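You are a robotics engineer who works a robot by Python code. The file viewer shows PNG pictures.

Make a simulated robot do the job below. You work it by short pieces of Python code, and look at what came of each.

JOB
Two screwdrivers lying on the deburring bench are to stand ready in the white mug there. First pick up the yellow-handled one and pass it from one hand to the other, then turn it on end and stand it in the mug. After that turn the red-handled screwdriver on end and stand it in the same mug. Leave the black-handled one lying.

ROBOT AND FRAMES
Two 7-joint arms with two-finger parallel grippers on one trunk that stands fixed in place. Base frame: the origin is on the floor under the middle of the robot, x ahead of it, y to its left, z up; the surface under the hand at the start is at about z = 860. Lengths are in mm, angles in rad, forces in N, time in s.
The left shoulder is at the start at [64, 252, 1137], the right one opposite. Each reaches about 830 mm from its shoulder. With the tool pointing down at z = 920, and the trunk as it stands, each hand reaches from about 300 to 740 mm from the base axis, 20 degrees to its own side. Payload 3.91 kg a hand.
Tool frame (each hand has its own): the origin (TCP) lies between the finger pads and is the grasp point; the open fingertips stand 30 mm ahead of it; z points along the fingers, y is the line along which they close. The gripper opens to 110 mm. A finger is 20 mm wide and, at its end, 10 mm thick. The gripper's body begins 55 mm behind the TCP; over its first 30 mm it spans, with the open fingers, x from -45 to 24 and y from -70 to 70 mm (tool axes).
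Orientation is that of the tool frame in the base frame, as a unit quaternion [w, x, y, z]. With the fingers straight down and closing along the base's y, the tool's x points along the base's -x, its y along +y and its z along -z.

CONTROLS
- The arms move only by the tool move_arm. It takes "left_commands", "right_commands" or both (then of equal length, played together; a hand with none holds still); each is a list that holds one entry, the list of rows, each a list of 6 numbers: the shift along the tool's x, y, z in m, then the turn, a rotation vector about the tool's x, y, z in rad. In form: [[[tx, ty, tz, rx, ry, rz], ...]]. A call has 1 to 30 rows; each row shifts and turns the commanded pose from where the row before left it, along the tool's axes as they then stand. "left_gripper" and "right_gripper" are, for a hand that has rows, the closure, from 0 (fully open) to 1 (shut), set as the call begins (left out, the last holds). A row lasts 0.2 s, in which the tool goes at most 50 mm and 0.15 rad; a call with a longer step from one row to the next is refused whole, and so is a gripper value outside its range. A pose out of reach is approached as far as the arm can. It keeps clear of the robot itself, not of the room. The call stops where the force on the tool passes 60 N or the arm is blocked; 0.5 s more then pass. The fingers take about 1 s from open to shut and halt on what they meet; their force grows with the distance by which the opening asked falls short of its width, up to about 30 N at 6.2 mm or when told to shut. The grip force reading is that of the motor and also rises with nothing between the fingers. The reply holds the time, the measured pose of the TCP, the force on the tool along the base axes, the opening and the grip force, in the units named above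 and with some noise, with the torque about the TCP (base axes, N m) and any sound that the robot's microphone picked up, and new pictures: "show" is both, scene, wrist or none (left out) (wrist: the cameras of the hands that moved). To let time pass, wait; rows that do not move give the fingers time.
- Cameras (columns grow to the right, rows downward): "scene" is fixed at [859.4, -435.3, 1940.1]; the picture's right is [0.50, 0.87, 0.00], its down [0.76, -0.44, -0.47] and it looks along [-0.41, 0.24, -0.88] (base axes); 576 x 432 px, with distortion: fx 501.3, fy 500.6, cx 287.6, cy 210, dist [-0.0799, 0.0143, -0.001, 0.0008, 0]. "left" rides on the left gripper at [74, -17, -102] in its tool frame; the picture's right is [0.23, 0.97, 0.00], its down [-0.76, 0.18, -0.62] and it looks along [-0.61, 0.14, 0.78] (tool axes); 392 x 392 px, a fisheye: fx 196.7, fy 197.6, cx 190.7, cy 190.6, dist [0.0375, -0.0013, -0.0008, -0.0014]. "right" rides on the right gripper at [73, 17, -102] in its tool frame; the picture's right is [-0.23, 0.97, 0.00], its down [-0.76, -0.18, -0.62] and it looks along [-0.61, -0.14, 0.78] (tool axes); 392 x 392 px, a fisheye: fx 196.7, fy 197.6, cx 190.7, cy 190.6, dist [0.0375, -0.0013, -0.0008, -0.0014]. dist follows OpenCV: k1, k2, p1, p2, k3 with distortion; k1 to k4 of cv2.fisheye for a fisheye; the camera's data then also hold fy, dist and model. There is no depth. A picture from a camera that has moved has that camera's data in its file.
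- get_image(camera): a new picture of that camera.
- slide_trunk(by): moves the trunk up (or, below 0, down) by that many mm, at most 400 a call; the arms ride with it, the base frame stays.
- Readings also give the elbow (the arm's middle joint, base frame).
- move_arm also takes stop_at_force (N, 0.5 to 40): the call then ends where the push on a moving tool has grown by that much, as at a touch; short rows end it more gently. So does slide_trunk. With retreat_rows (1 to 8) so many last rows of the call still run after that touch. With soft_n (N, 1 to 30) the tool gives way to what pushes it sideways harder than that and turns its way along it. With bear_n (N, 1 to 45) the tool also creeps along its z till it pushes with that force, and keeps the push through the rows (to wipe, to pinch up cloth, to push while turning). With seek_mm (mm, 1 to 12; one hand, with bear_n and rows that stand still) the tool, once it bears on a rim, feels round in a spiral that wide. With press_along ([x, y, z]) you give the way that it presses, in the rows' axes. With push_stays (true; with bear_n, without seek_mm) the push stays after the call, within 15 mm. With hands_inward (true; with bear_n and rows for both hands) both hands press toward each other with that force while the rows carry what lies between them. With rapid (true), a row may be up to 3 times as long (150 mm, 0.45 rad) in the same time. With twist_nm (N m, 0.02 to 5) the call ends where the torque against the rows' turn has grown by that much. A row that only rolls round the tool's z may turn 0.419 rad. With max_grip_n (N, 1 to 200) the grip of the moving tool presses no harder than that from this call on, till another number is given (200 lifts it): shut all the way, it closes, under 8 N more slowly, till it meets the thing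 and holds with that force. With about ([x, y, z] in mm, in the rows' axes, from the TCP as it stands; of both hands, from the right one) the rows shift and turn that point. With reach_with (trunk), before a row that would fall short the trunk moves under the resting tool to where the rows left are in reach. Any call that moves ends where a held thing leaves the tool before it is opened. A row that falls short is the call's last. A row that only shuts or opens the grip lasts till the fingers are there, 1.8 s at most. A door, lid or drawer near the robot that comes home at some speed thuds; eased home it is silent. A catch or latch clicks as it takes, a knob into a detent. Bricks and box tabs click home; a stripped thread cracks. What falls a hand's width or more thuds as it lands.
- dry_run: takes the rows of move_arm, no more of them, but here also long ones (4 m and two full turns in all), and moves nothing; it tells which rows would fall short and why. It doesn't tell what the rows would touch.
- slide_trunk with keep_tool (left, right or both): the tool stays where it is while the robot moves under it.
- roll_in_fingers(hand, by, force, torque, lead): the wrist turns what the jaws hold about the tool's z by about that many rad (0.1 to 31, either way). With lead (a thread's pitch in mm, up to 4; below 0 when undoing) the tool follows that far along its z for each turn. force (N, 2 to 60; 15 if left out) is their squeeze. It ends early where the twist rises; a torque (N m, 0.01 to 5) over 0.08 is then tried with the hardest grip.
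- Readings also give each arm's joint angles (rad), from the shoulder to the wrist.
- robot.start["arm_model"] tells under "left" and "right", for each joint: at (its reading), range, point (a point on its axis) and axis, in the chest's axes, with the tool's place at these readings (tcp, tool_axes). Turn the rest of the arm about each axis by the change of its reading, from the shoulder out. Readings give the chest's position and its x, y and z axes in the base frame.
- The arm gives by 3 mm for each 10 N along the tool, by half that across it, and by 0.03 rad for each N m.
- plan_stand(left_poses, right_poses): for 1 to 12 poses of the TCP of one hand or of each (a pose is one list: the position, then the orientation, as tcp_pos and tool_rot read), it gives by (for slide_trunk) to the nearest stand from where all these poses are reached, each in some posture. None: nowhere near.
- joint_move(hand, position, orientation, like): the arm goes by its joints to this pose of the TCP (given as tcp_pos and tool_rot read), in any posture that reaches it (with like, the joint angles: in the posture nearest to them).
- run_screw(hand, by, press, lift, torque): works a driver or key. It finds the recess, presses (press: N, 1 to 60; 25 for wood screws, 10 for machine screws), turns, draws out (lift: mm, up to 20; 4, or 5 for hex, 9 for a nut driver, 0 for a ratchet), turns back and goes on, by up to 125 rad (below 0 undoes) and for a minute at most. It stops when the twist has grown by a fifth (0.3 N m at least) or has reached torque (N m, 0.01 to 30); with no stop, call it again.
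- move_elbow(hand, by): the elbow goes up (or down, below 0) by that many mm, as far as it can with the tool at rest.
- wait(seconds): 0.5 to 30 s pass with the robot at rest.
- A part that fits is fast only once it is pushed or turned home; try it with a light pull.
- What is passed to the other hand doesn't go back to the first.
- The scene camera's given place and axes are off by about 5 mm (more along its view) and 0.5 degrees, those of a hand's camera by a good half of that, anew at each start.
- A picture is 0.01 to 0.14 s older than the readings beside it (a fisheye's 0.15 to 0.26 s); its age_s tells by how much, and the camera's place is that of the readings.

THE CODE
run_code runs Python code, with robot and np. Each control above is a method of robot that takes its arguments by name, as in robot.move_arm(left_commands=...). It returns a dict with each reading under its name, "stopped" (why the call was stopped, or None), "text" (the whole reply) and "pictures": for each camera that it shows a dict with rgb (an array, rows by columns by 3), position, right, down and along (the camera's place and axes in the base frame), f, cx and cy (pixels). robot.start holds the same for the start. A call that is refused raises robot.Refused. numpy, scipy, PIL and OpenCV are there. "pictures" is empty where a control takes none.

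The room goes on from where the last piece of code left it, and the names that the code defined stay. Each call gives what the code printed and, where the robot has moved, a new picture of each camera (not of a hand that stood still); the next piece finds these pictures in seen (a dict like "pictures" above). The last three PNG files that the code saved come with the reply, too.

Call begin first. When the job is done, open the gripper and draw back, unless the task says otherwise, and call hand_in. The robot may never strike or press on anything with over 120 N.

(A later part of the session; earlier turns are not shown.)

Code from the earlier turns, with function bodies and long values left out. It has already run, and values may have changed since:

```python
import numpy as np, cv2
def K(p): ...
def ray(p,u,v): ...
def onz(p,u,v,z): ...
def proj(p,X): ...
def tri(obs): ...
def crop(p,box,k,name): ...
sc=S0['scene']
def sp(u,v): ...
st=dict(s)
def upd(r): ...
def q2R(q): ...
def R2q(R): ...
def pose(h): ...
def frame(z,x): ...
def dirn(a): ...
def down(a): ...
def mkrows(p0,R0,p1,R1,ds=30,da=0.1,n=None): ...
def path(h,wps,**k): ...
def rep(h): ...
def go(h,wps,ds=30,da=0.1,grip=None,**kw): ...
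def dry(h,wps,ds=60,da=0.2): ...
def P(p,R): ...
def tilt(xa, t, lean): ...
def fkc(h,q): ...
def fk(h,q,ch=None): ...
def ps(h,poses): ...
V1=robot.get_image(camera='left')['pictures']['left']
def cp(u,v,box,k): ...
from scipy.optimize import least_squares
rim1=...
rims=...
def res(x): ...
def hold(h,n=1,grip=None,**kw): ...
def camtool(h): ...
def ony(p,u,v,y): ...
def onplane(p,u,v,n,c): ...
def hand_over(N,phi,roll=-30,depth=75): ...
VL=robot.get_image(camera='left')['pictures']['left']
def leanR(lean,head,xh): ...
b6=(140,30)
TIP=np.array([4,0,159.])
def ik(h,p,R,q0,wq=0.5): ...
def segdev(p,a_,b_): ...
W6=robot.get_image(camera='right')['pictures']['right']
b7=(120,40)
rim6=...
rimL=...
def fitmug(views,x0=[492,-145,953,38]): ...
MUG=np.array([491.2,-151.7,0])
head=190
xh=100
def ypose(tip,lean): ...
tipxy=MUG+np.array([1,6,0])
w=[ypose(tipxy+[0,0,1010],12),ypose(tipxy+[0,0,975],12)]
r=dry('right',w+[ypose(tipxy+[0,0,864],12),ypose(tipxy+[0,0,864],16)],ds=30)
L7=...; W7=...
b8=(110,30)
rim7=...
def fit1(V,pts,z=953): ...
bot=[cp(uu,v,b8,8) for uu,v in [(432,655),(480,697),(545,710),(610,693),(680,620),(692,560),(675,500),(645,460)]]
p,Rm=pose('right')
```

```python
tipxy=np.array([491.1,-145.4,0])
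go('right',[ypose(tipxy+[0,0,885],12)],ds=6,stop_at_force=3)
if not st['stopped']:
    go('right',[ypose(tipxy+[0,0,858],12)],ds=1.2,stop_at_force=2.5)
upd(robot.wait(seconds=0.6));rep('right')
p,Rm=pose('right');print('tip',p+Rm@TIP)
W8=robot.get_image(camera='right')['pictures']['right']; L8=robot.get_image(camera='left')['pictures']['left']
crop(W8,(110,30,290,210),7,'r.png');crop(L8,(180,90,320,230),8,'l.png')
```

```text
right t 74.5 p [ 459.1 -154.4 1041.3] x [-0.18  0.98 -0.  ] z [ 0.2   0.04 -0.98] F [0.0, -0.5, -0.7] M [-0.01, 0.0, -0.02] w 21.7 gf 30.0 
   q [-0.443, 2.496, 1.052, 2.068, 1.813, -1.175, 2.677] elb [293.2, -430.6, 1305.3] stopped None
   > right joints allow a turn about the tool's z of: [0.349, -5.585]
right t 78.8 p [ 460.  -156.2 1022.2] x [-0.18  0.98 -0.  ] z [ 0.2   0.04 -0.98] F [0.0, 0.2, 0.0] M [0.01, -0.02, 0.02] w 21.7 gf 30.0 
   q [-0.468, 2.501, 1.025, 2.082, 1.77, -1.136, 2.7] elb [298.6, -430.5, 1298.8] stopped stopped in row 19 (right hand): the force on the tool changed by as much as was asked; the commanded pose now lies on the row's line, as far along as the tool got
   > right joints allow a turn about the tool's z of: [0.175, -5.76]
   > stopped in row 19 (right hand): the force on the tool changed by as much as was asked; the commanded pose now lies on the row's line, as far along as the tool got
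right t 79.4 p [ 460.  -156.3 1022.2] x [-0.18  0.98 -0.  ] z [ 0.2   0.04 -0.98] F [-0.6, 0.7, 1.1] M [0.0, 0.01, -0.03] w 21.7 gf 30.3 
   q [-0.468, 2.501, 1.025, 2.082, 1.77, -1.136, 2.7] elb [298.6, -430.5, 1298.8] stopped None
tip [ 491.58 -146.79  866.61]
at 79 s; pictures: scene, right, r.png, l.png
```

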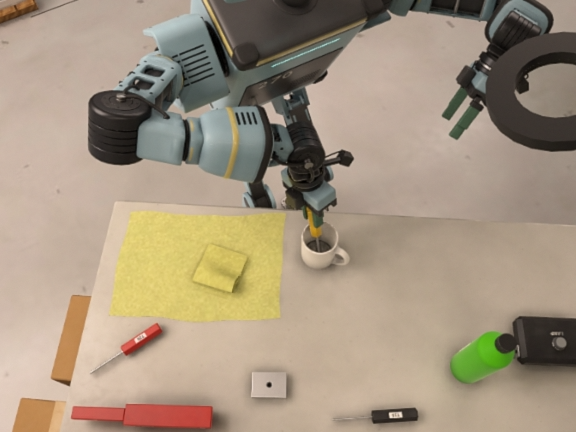

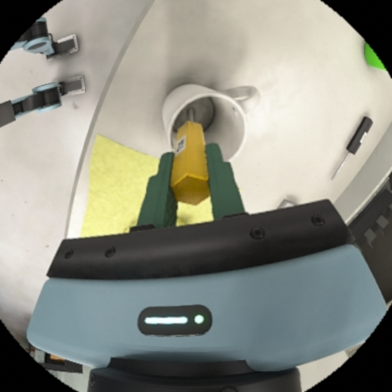

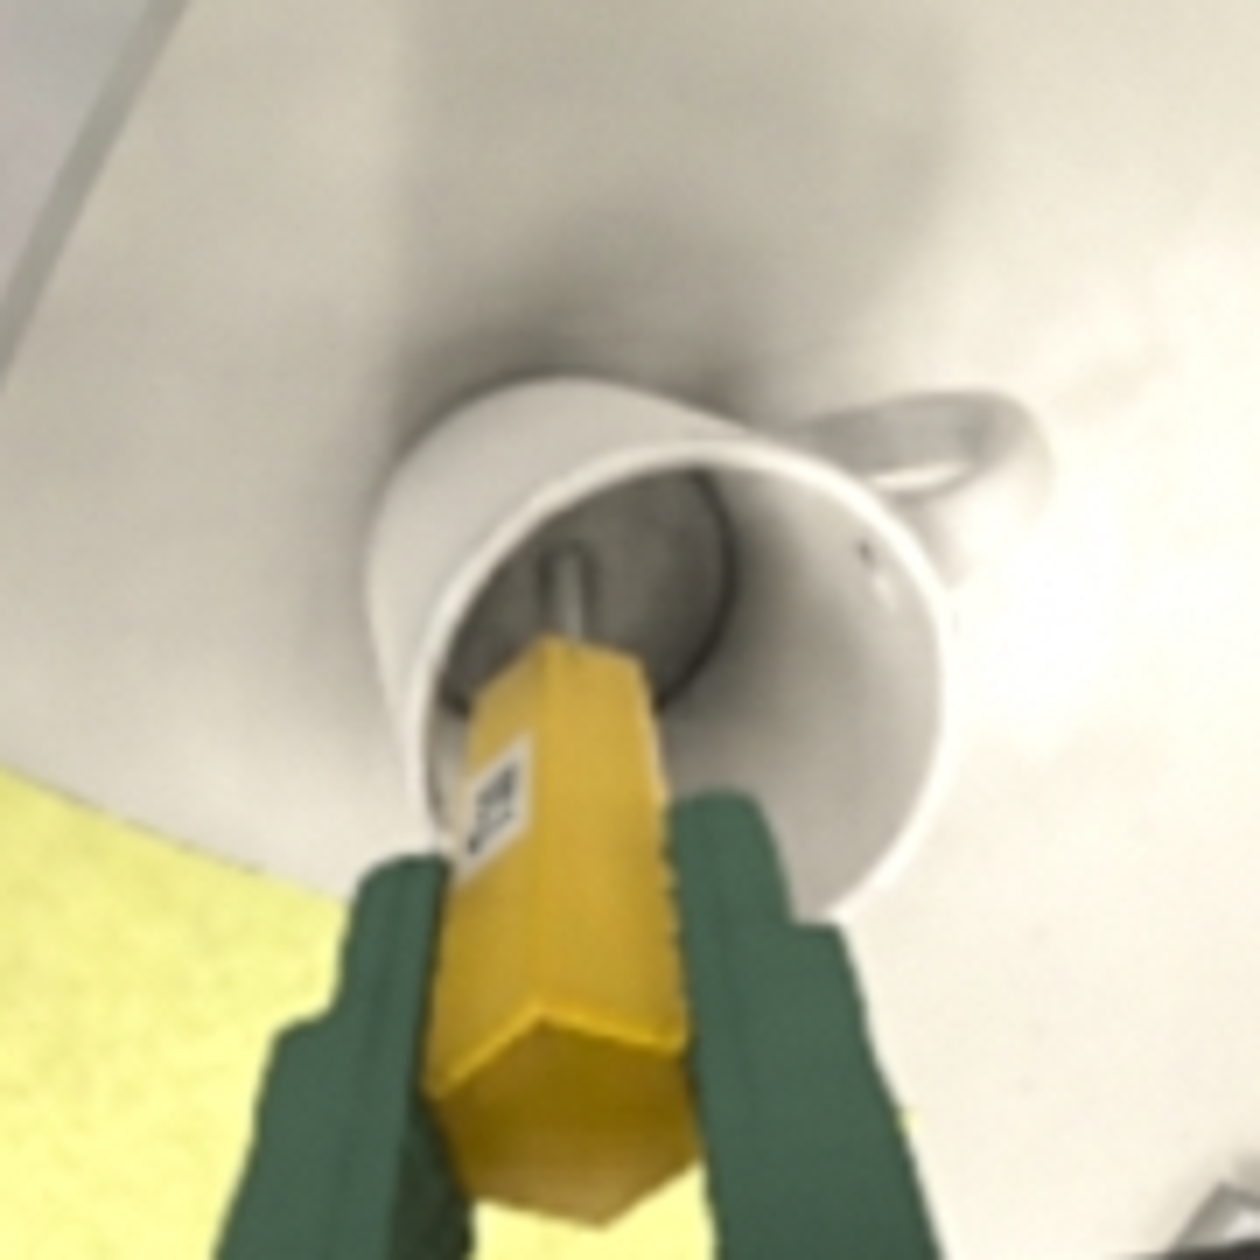

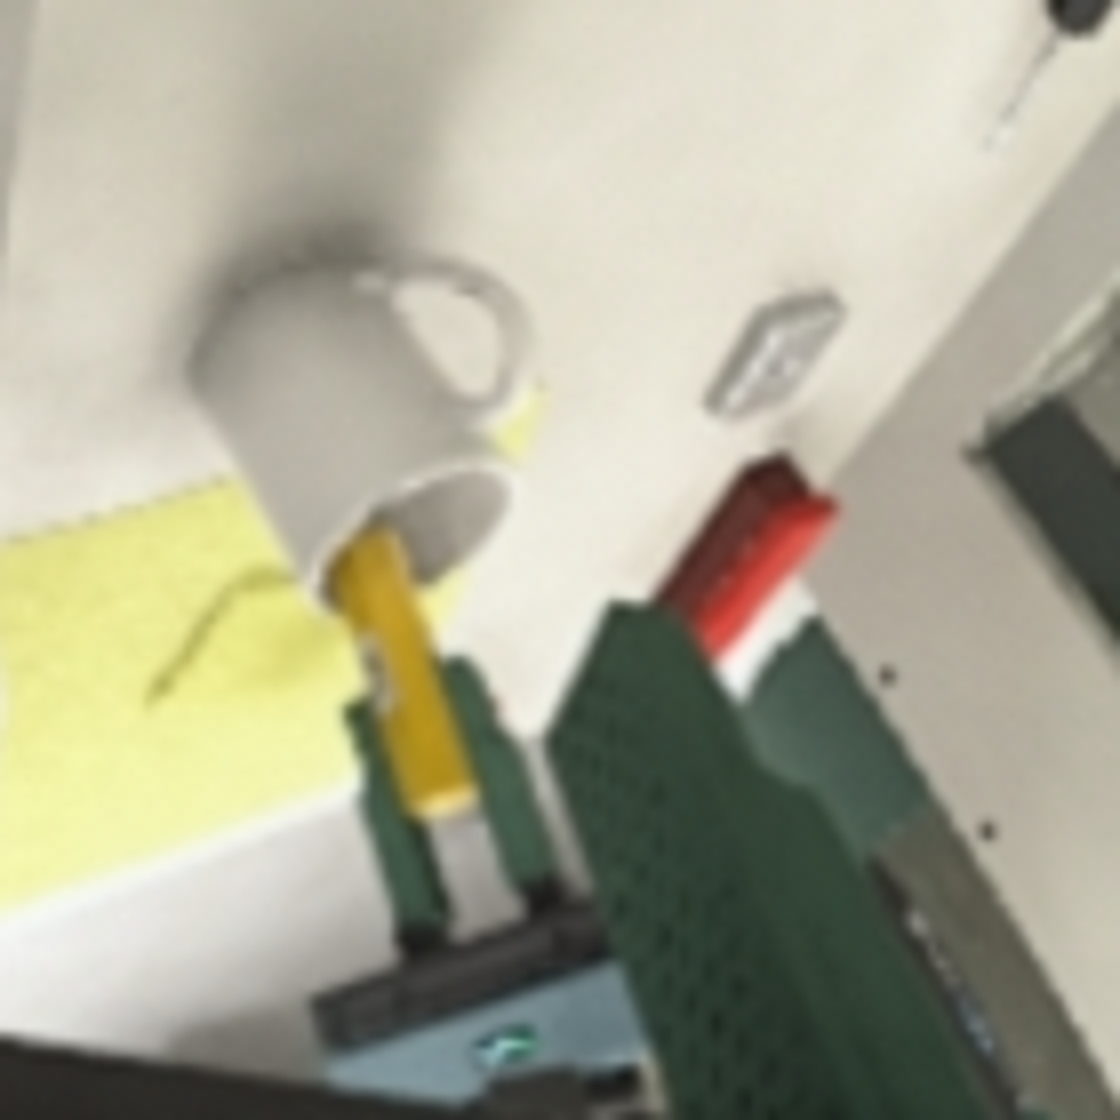

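```python
upd(robot.move_arm(right_commands=[[[0,0,0,-0.011,0,0]]*4+[[0]*6]],about=[4,0,159]));rep('right')
hold('right',4,grip=1-27/110)
hold('right',3,grip=1-34/110)
hold('right',3,grip=1-48/110)
upd(robot.wait(seconds=1.5))
W9=robot.get_image(camera='right')['pictures']['right']; L9=robot.get_image(camera='left')['pictures']['left']
crop(W9,(110,30,290,210),7,'r.png');crop(L9,(180,90,320,230),8,'l.png')
```

```text
right t 80.4 p [ 453.3 -156.3 1020.6] x [-0.17  0.99 -0.01] z [ 0.25  0.04 -0.97] F [0.1, -0.1, 0.1] M [0.0, 0.0, 0.01] w 21.7 gf 29.7 
   q [-0.487, 2.466, 1.066, 2.138, 1.693, -1.161, 2.772] elb [296.9, -441.2, 1293.0] stopped None
   > right joints allow a turn about the tool's z of: [0.175, -5.76]
right t 81.8 p [ 453.4 -156.4 1020.6] x [-0.17  0.99 -0.01] z [ 0.25  0.04 -0.97] F [-0.2, -0.1, -0.7] M [-0.03, -0.02, -0.02] w 26.7 gf 0.0 
   q [-0.487, 2.466, 1.066, 2.138, 1.695, -1.161, 2.77] elb [296.9, -441.2, 1293.0] stopped None
   > right joints allow a turn about the tool's z of: [0.175, -5.76]
right t 82.8 p [ 453.4 -156.4 1020.6] x [-0.17  0.99 -0.01] z [ 0.25  0.04 -0.97] F [0.1, -0.2, 0.3] M [0.01, -0.03, 0.01] w 33.8 gf 0.1 
   q [-0.487, 2.466, 1.066, 2.138, 1.695, -1.161, 2.77] elb [296.9, -441.2, 1293.0] stopped None
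   > right joints allow a turn about the tool's z of: [0.175, -5.76]
right t 83.8 p [ 453.4 -156.4 1020.6] x [-0.17  0.99 -0.01] z [ 0.24  0.04 -0.97] F [0.7, 0.8, 0.2] M [-0.01, 0.0, -0.01] w 47.7 gf 0.5 
   q [-0.487, 2.466, 1.066, 2.138, 1.695, -1.161, 2.77] elb [296.9, -441.2, 1293.0] stopped None
   > right joints allow a turn about the tool's z of: [0.175, -5.76]
at 85 s; pictures: scene, right, r.png, l.png
```

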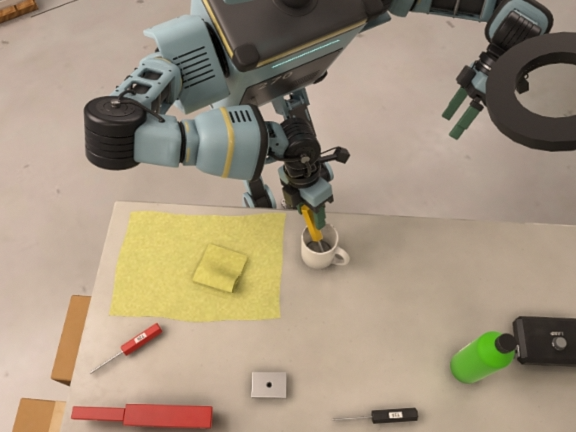

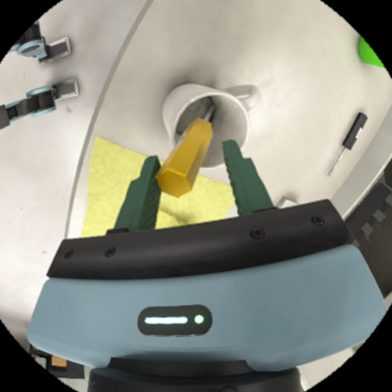

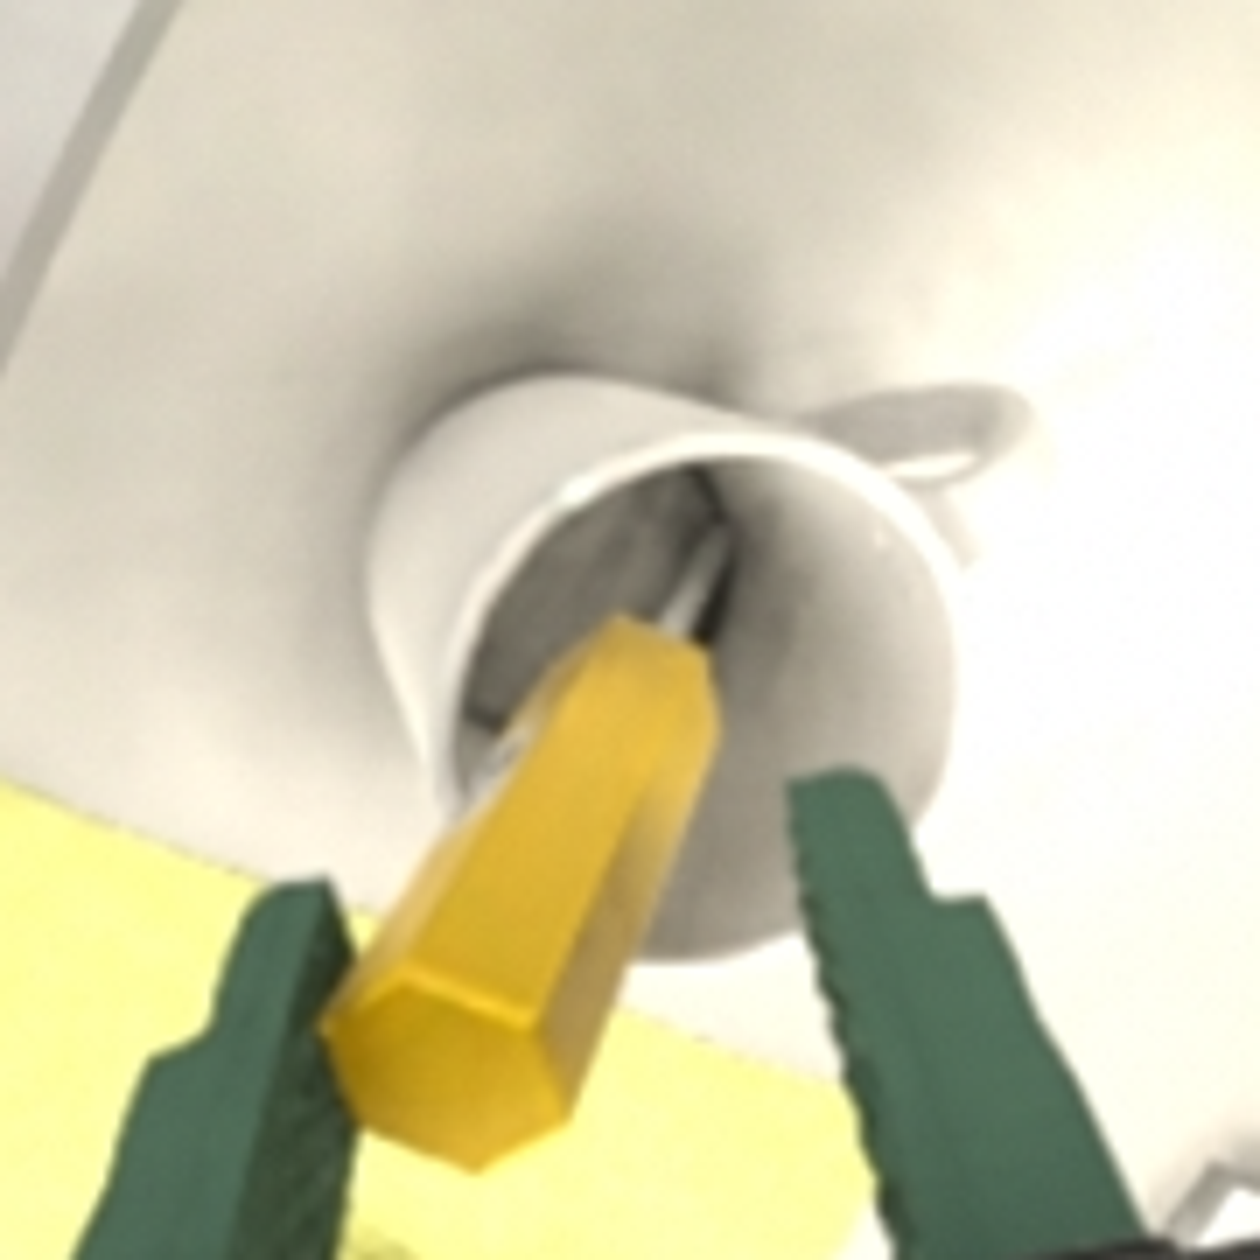

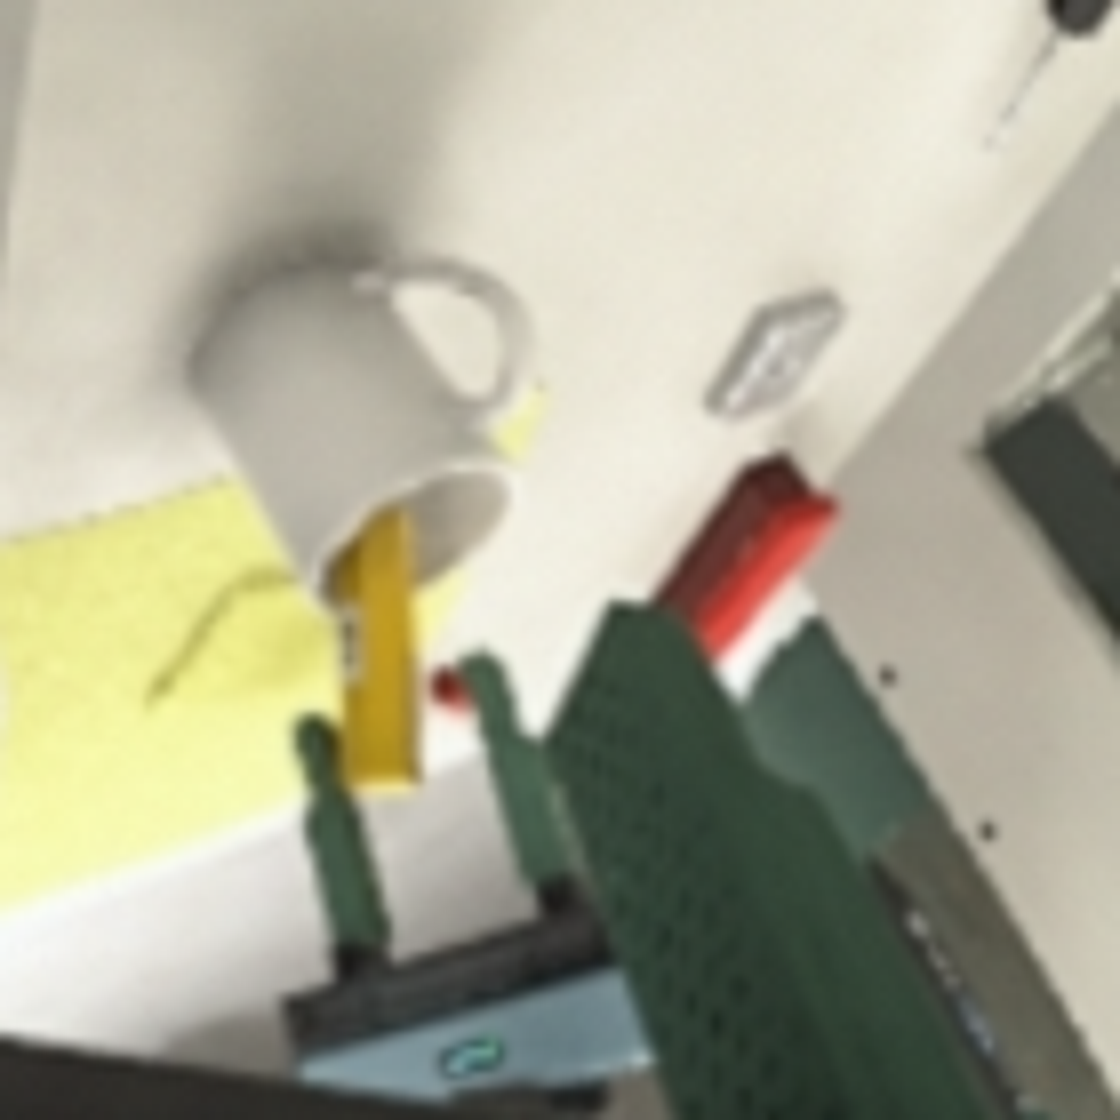

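```python
hold('right',4,grip=1-70/110)
upd(robot.wait(seconds=1.5))
W10=robot.get_image(camera='right')['pictures']['right']; L10=robot.get_image(camera='left')['pictures']['left']; sc10=robot.get_image(camera='scene')['pictures']['scene']
crop(W10,(110,30,290,210),7,'r.png');crop(L10,(180,90,320,230),8,'l.png');crop(sc10,(270,180,370,280),10,'s.png')
```

```text
right t 86.5 p [ 453.4 -156.4 1020.6] x [-0.17  0.99 -0.01] z [ 0.25  0.04 -0.97] F [1.0, 0.1, -0.2] M [0.0, -0.03, -0.02] w 69.8 gf 0.0 
   q [-0.487, 2.466, 1.066, 2.138, 1.695, -1.161, 2.77] elb [296.9, -441.2, 1293.0] stopped None
   > right joints allow a turn about the tool's z of: [0.175, -5.76]
at 88 s; pictures: scene, right, r.png, l.png, s.png
```

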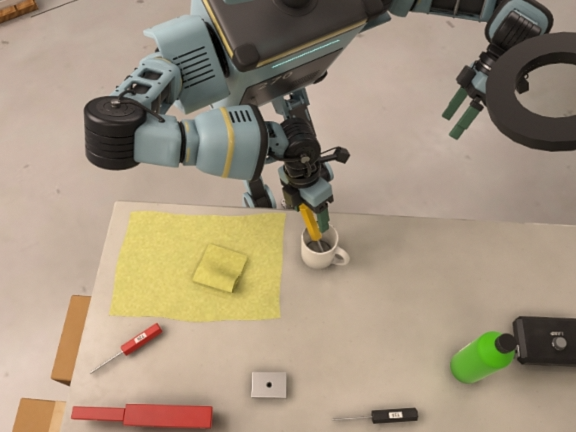

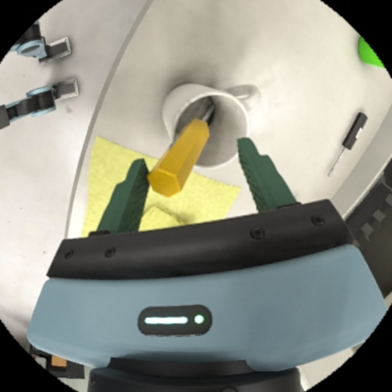

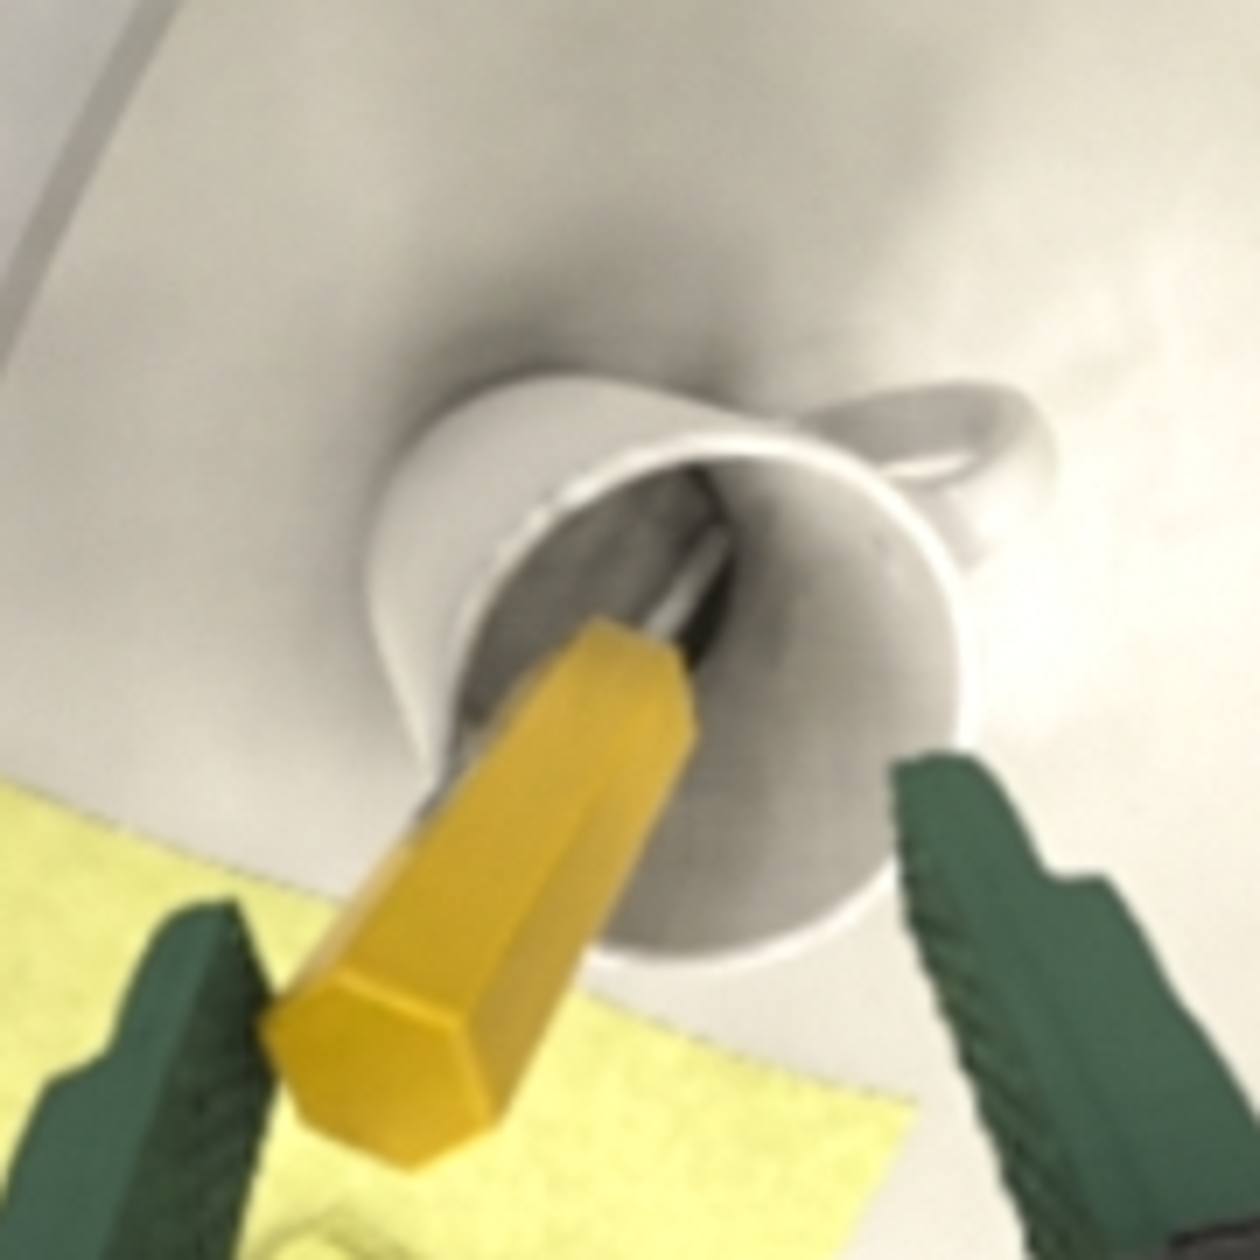

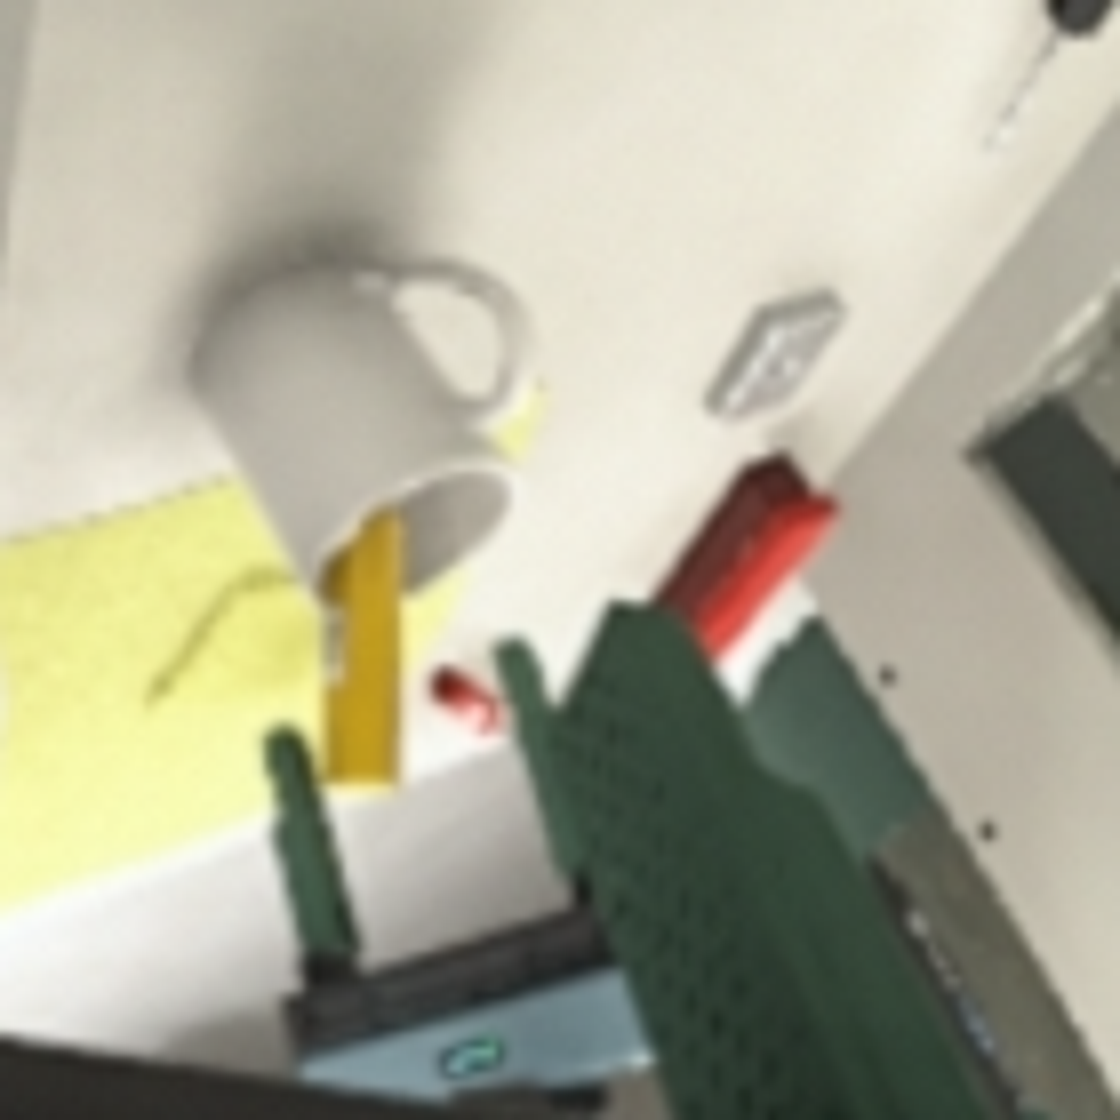

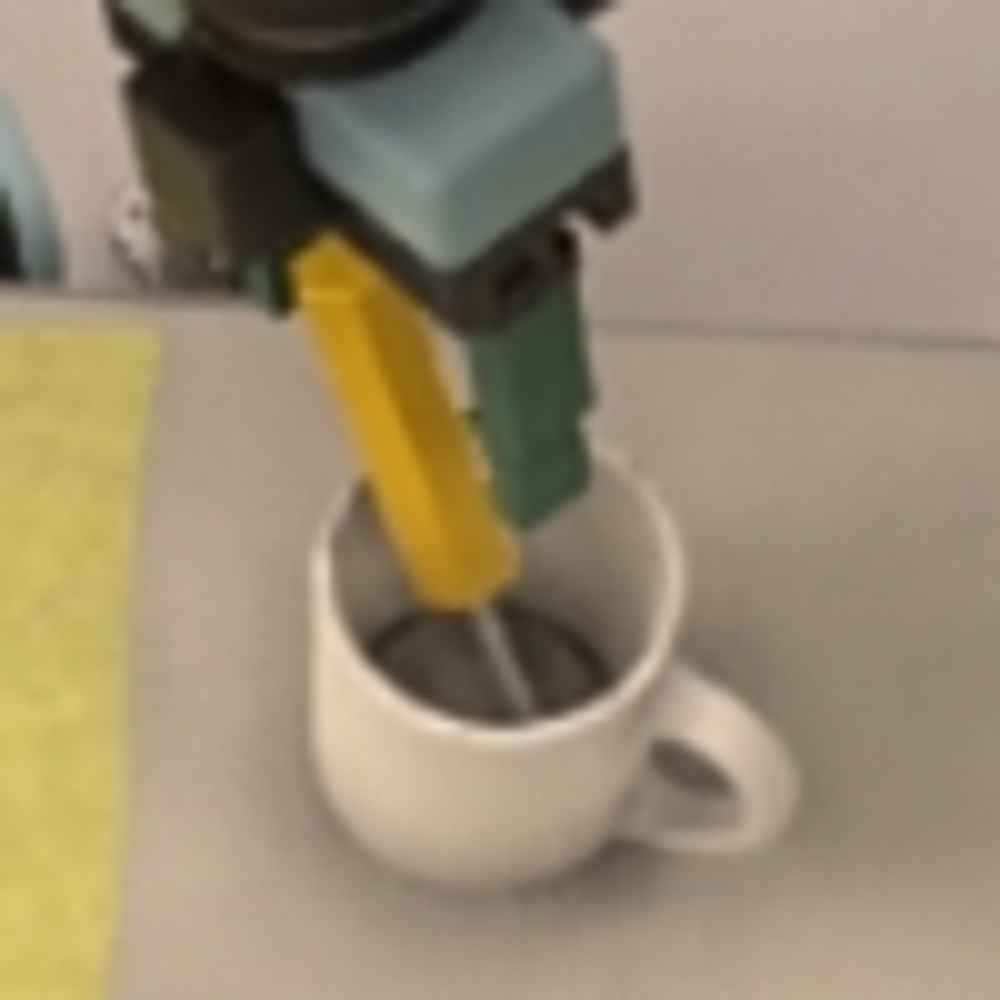

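```python
hexv=[(343,970),(455,1020),(498,1125),(410,1172),(300,1122),(260,1025)]
ec=np.mean(hexv,0)
E,e=tri([(W10,*cp(*ec,b8,7)),(L10,*cp(363,786,(180,90),8))]);print('end',E,e)
T=onz(W10,*cp(722,530,b8,7),868);print('tip',T)
d=E-T;print(np.linalg.norm(d),np.degrees(np.arccos(d[2]/np.linalg.norm(d))),np.degrees(np.arctan2(d[1],d[0])))
# fit end along its ray at 170 from the tip
dr=ray(W10,*cp(*ec,b8,7)); ts=np.linspace(80,200,1200); Xs=W10['position']+ts[:,None]*dr
E2=Xs[np.argmin(abs(np.linalg.norm(Xs-T,axis=1)-170))];d=E2-T;d/=np.linalg.norm(d);print(E2,np.degrees(np.arccos(d[2])),np.degrees(np.arctan2(d[1],d[0])))
Vs=np.array([onplane(W10,*cp(uu,v,b8,7),d,E2@d)-E2 for uu,v in hexv]);print(Vs,np.linalg.norm(Vs,axis=1))
p,Rm=pose('right');print(Rm.T@(W10['position']-p))
Rn=frame(-d,dirn(100));print([round(np.degrees(np.arctan2(v@Rn[:,1],v@Rn[:,0]))) for v in Vs])
```

```text
end [ 436.85 -158.3  1012.62] [array([ 0.83, -0.03]), array([-0.19,  0.1 ])]
tip [ 523.18 -143.12  868.  ]
169.11297346282691 31.220571527899512 -170.0267205155468
[ 436.28 -157.69 1013.41] 31.214797022578328 -170.4846037322856
[[ -1.57  11.7    0.23]
 [  7.47   7.28   5.19]
 [ 10.2   -4.77   5.62]
 [  1.51 -12.73  -0.37]
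 [ -8.49  -7.87  -5.86]
 [-10.32   4.25  -5.74]] [11.81 11.65 12.59 12.82 12.98 12.55]
[  72.48   17.08 -103.2 ]
[3, 60, 121, -176, -119, -62]
at 88 s; pictures: none, as the robot has not moved
```

```python
off=np.array([-1.5,-0.8,0])  # camera frame -> tool reading frame, from the earlier tip comparison
Eg=E2+off
pn=Eg-d*11-Rn[:,0]*1
print(pn)
def ypose2(tip,lean,head,xh):
    R_=leanR(lean,head,xh); return np.array(tip,float)-R_@TIP,R_
for hd in (190,200,210):
    print(hd,end=' ');dry('right',[(pn,Rn),ypose2(MUG+[0,0,875],10,hd,hd-90),ypose2(MUG+dirn(hd)*15+[0,0,866],5,hd,hd-90),ypose2(MUG+dirn(hd)*15+[0,0,930],5,hd,hd-90)],ds=20)
```

```text
[ 440.57 -158.53 1004.01]
190 every row is in reach
200 every row is in reach
210 every row is in reach
at 88 s; pictures: scene
```

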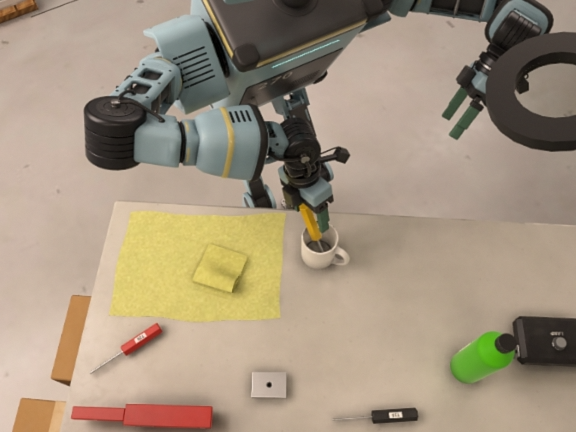

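```python
p,Rm=pose('right')
go('right',[(p+[-9,-1.5,-3],Rm)],ds=4)
go('right',[(pn,Rn)],ds=4,da=0.04,grip=1-55/110)
upd(robot.wait(seconds=0.6));rep('right')
W11=robot.get_image(camera='right')['pictures']['right']; L11=robot.get_image(camera='left')['pictures']['left']
crop(W11,(110,30,290,210),7,'r.png');crop(L11,(180,90,320,230),8,'l.png')
```

```text
right t 89.1 p [ 445.2 -158.6 1018. ] x [-0.17  0.99 -0.  ] z [ 0.25  0.04 -0.97] F [-0.1, -0.1, -0.3] M [-0.01, -0.01, -0.03] w 69.8 gf 0.0 
   q [-0.48, 2.456, 1.058, 2.176, 1.681, -1.154, 2.8] elb [295.2, -440.1, 1290.3] stopped None
   > right joints allow a turn about the tool's z of: [0.175, -5.76]
right t 91.4 p [ 439.5 -158.  1003.3] x [-0.18  0.98 -0.01] z [ 0.51  0.08 -0.85] F [0.2, -0.4, -0.3] M [0.03, -0.04, -0.01] w 54.9 gf 0.0 
   q [-0.899, 2.307, 1.424, 2.388, 1.136, -1.388, 3.005] elb [302.8, -479.8, 1192.3] stopped None
   > right joints allow a turn about the tool's z of: [0.0, -6.109]
right t 92.0 p [ 439.6 -157.9 1003. ] x [-0.18  0.98 -0.01] z [ 0.51  0.08 -0.85] F [-0.9, -0.4, 0.8] M [0.0, 0.04, 0.0] w 54.9 gf 0.0 
   q [-0.897, 2.307, 1.424, 2.389, 1.138, -1.389, 3.005] elb [302.8, -479.8, 1192.3] stopped None
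at 92 s; pictures: scene, right, r.png, l.png
```

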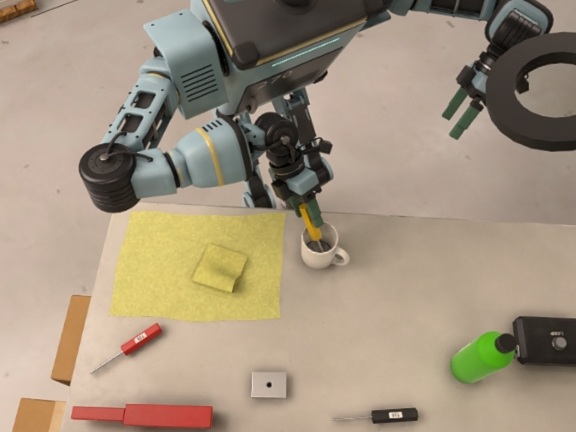

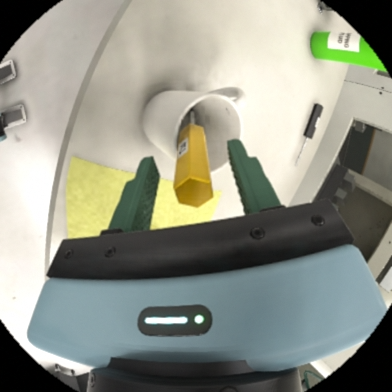

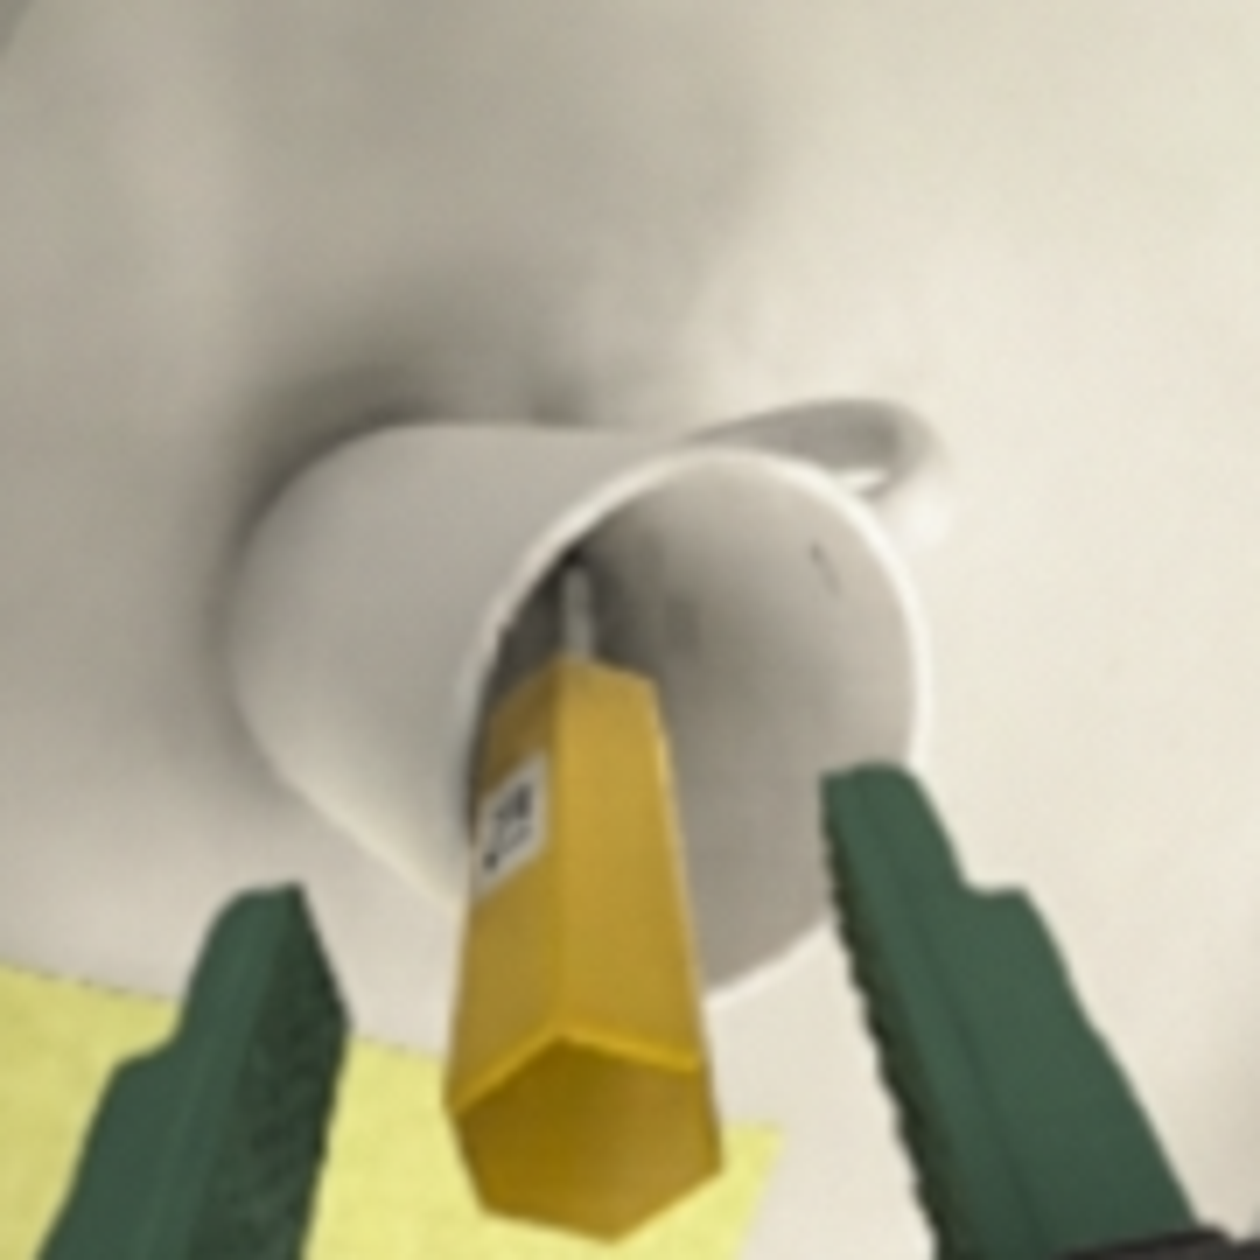

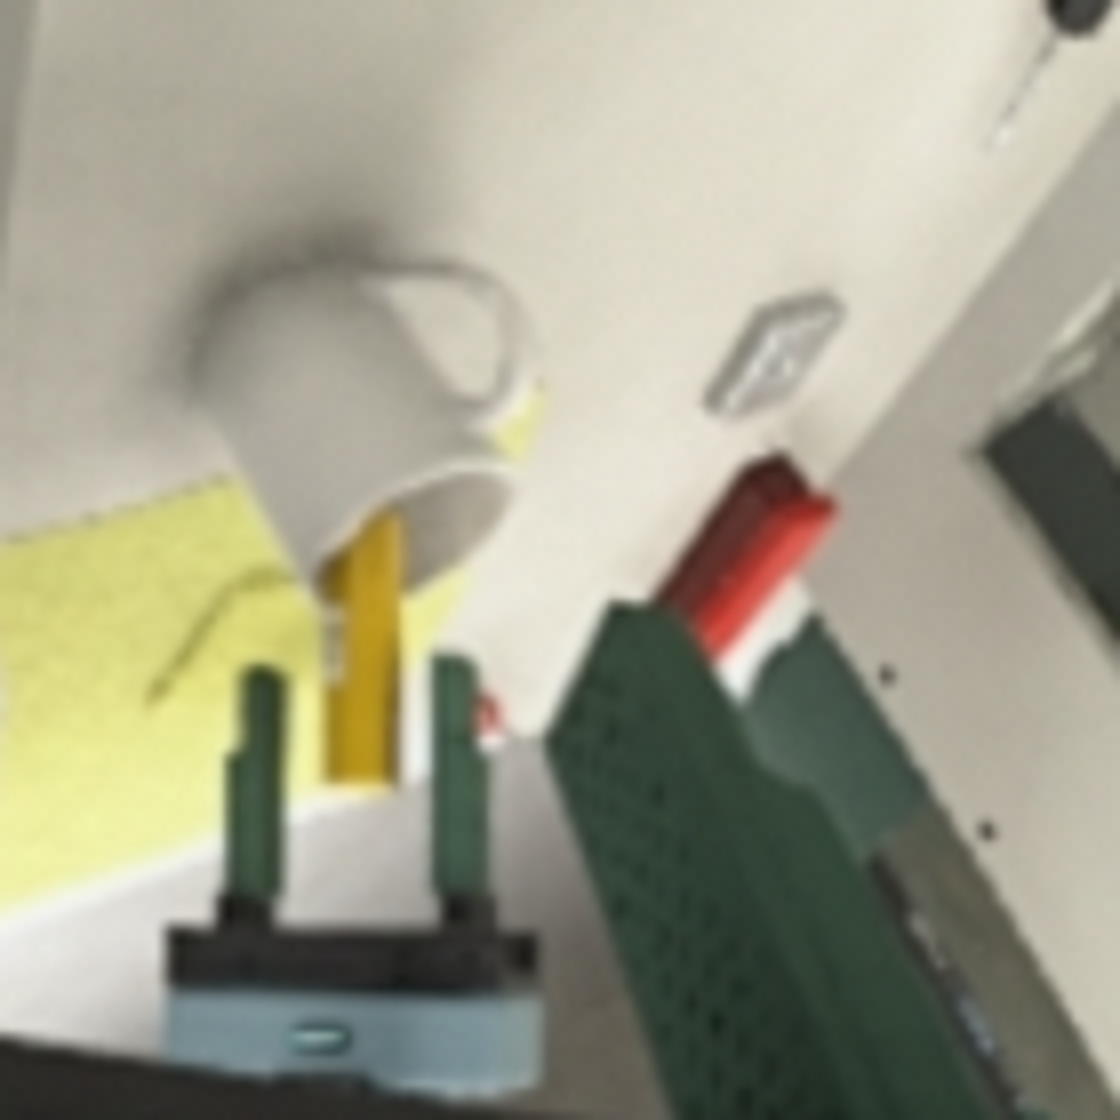

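```python
upd(robot.move_arm(right_commands=[[[0,0.002,0,0,0,0],[0]*6,[0]*6]],right_gripper=0.73))
hold('right',4,grip=1.0)
p,Rm=pose('right')
W12=robot.get_image(camera='right')['pictures']['right']
TIP=np.array([1.5,0,159.]);print('tip',p+Rm@TIP)
head=195;xh=105
def stand(lean,gap,z,head=head,xh=xh):
    t=np.radians(lean); s_=35.7-11.25/np.cos(t)-gap-(952-z)*np.tan(t)
    return ypose2(MUG+dirn(head)*s_+[0,0,z],lean,head,xh)
w=[(p+[-1,0,6],Rm),stand(24,5,873,192,102),stand(15,6,873),stand(5,4,872)]
for a_,b_ in w: print(a_+b_@TIP)
r=dry('right',w,ds=10)
if 'every' in r['text']: go('right',w,ds=4,da=0.035,stop_at_force=3)
upd(robot.wait(seconds=0.6));rep('right')
W13=robot.get_image(camera='right')['pictures']['right']; L13=robot.get_image(camera='left')['pictures']['left']
crop(W13,(110,30,290,210),7,'r.png');crop(L13,(180,90,320,230),8,'l.png')
```

```text
right t 93.8 p [ 442.1 -157.8 1004.4] x [-0.18  0.98 -0.01] z [ 0.51  0.08 -0.85] F [0.4, -0.1, 0.5] M [-0.02, 0.0, 0.01] w 21.8 gf 29.6 
   q [-0.895, 2.309, 1.426, 2.384, 1.141, -1.388, 3.002] elb [302.8, -477.4, 1193.9] stopped None
   > right joints allow a turn about the tool's z of: [0.0, -6.109]
tip [ 523.27 -142.91  868.49]
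[ 522.27 -142.91  874.49]
[ 507.62 -148.21  873.  ]
[ 494.21 -150.89  873.  ]
[ 478.25 -155.17  872.  ]
every row is in reach
right t 97.5 p [ 464.3 -161.2 1030.9] x [-0.26  0.97  0.  ] z [ 0.08  0.03 -1.  ] F [-0.6, -0.1, -0.9] M [-0.02, 0.01, 0.02] w 21.8 gf 29.7 
   q [-0.862, 2.429, 1.482, 1.97, 1.714, -1.52, 2.56] elb [327.2, -449.2, 1216.0] stopped None
   > right joints allow a turn about the tool's z of: [0.349, -5.585]
right t 98.1 p [ 464.3 -161.3 1031. ] x [-0.26  0.97  0.  ] z [ 0.08  0.03 -1.  ] F [-0.1, 0.2, -0.6] M [0.01, 0.0, 0.01] w 21.8 gf 30.3 
   q [-0.862, 2.429, 1.482, 1.97, 1.712, -1.52, 2.56] elb [327.2, -449.2, 1216.0] stopped None
at 98 s; pictures: scene, right, r.png, l.png
```

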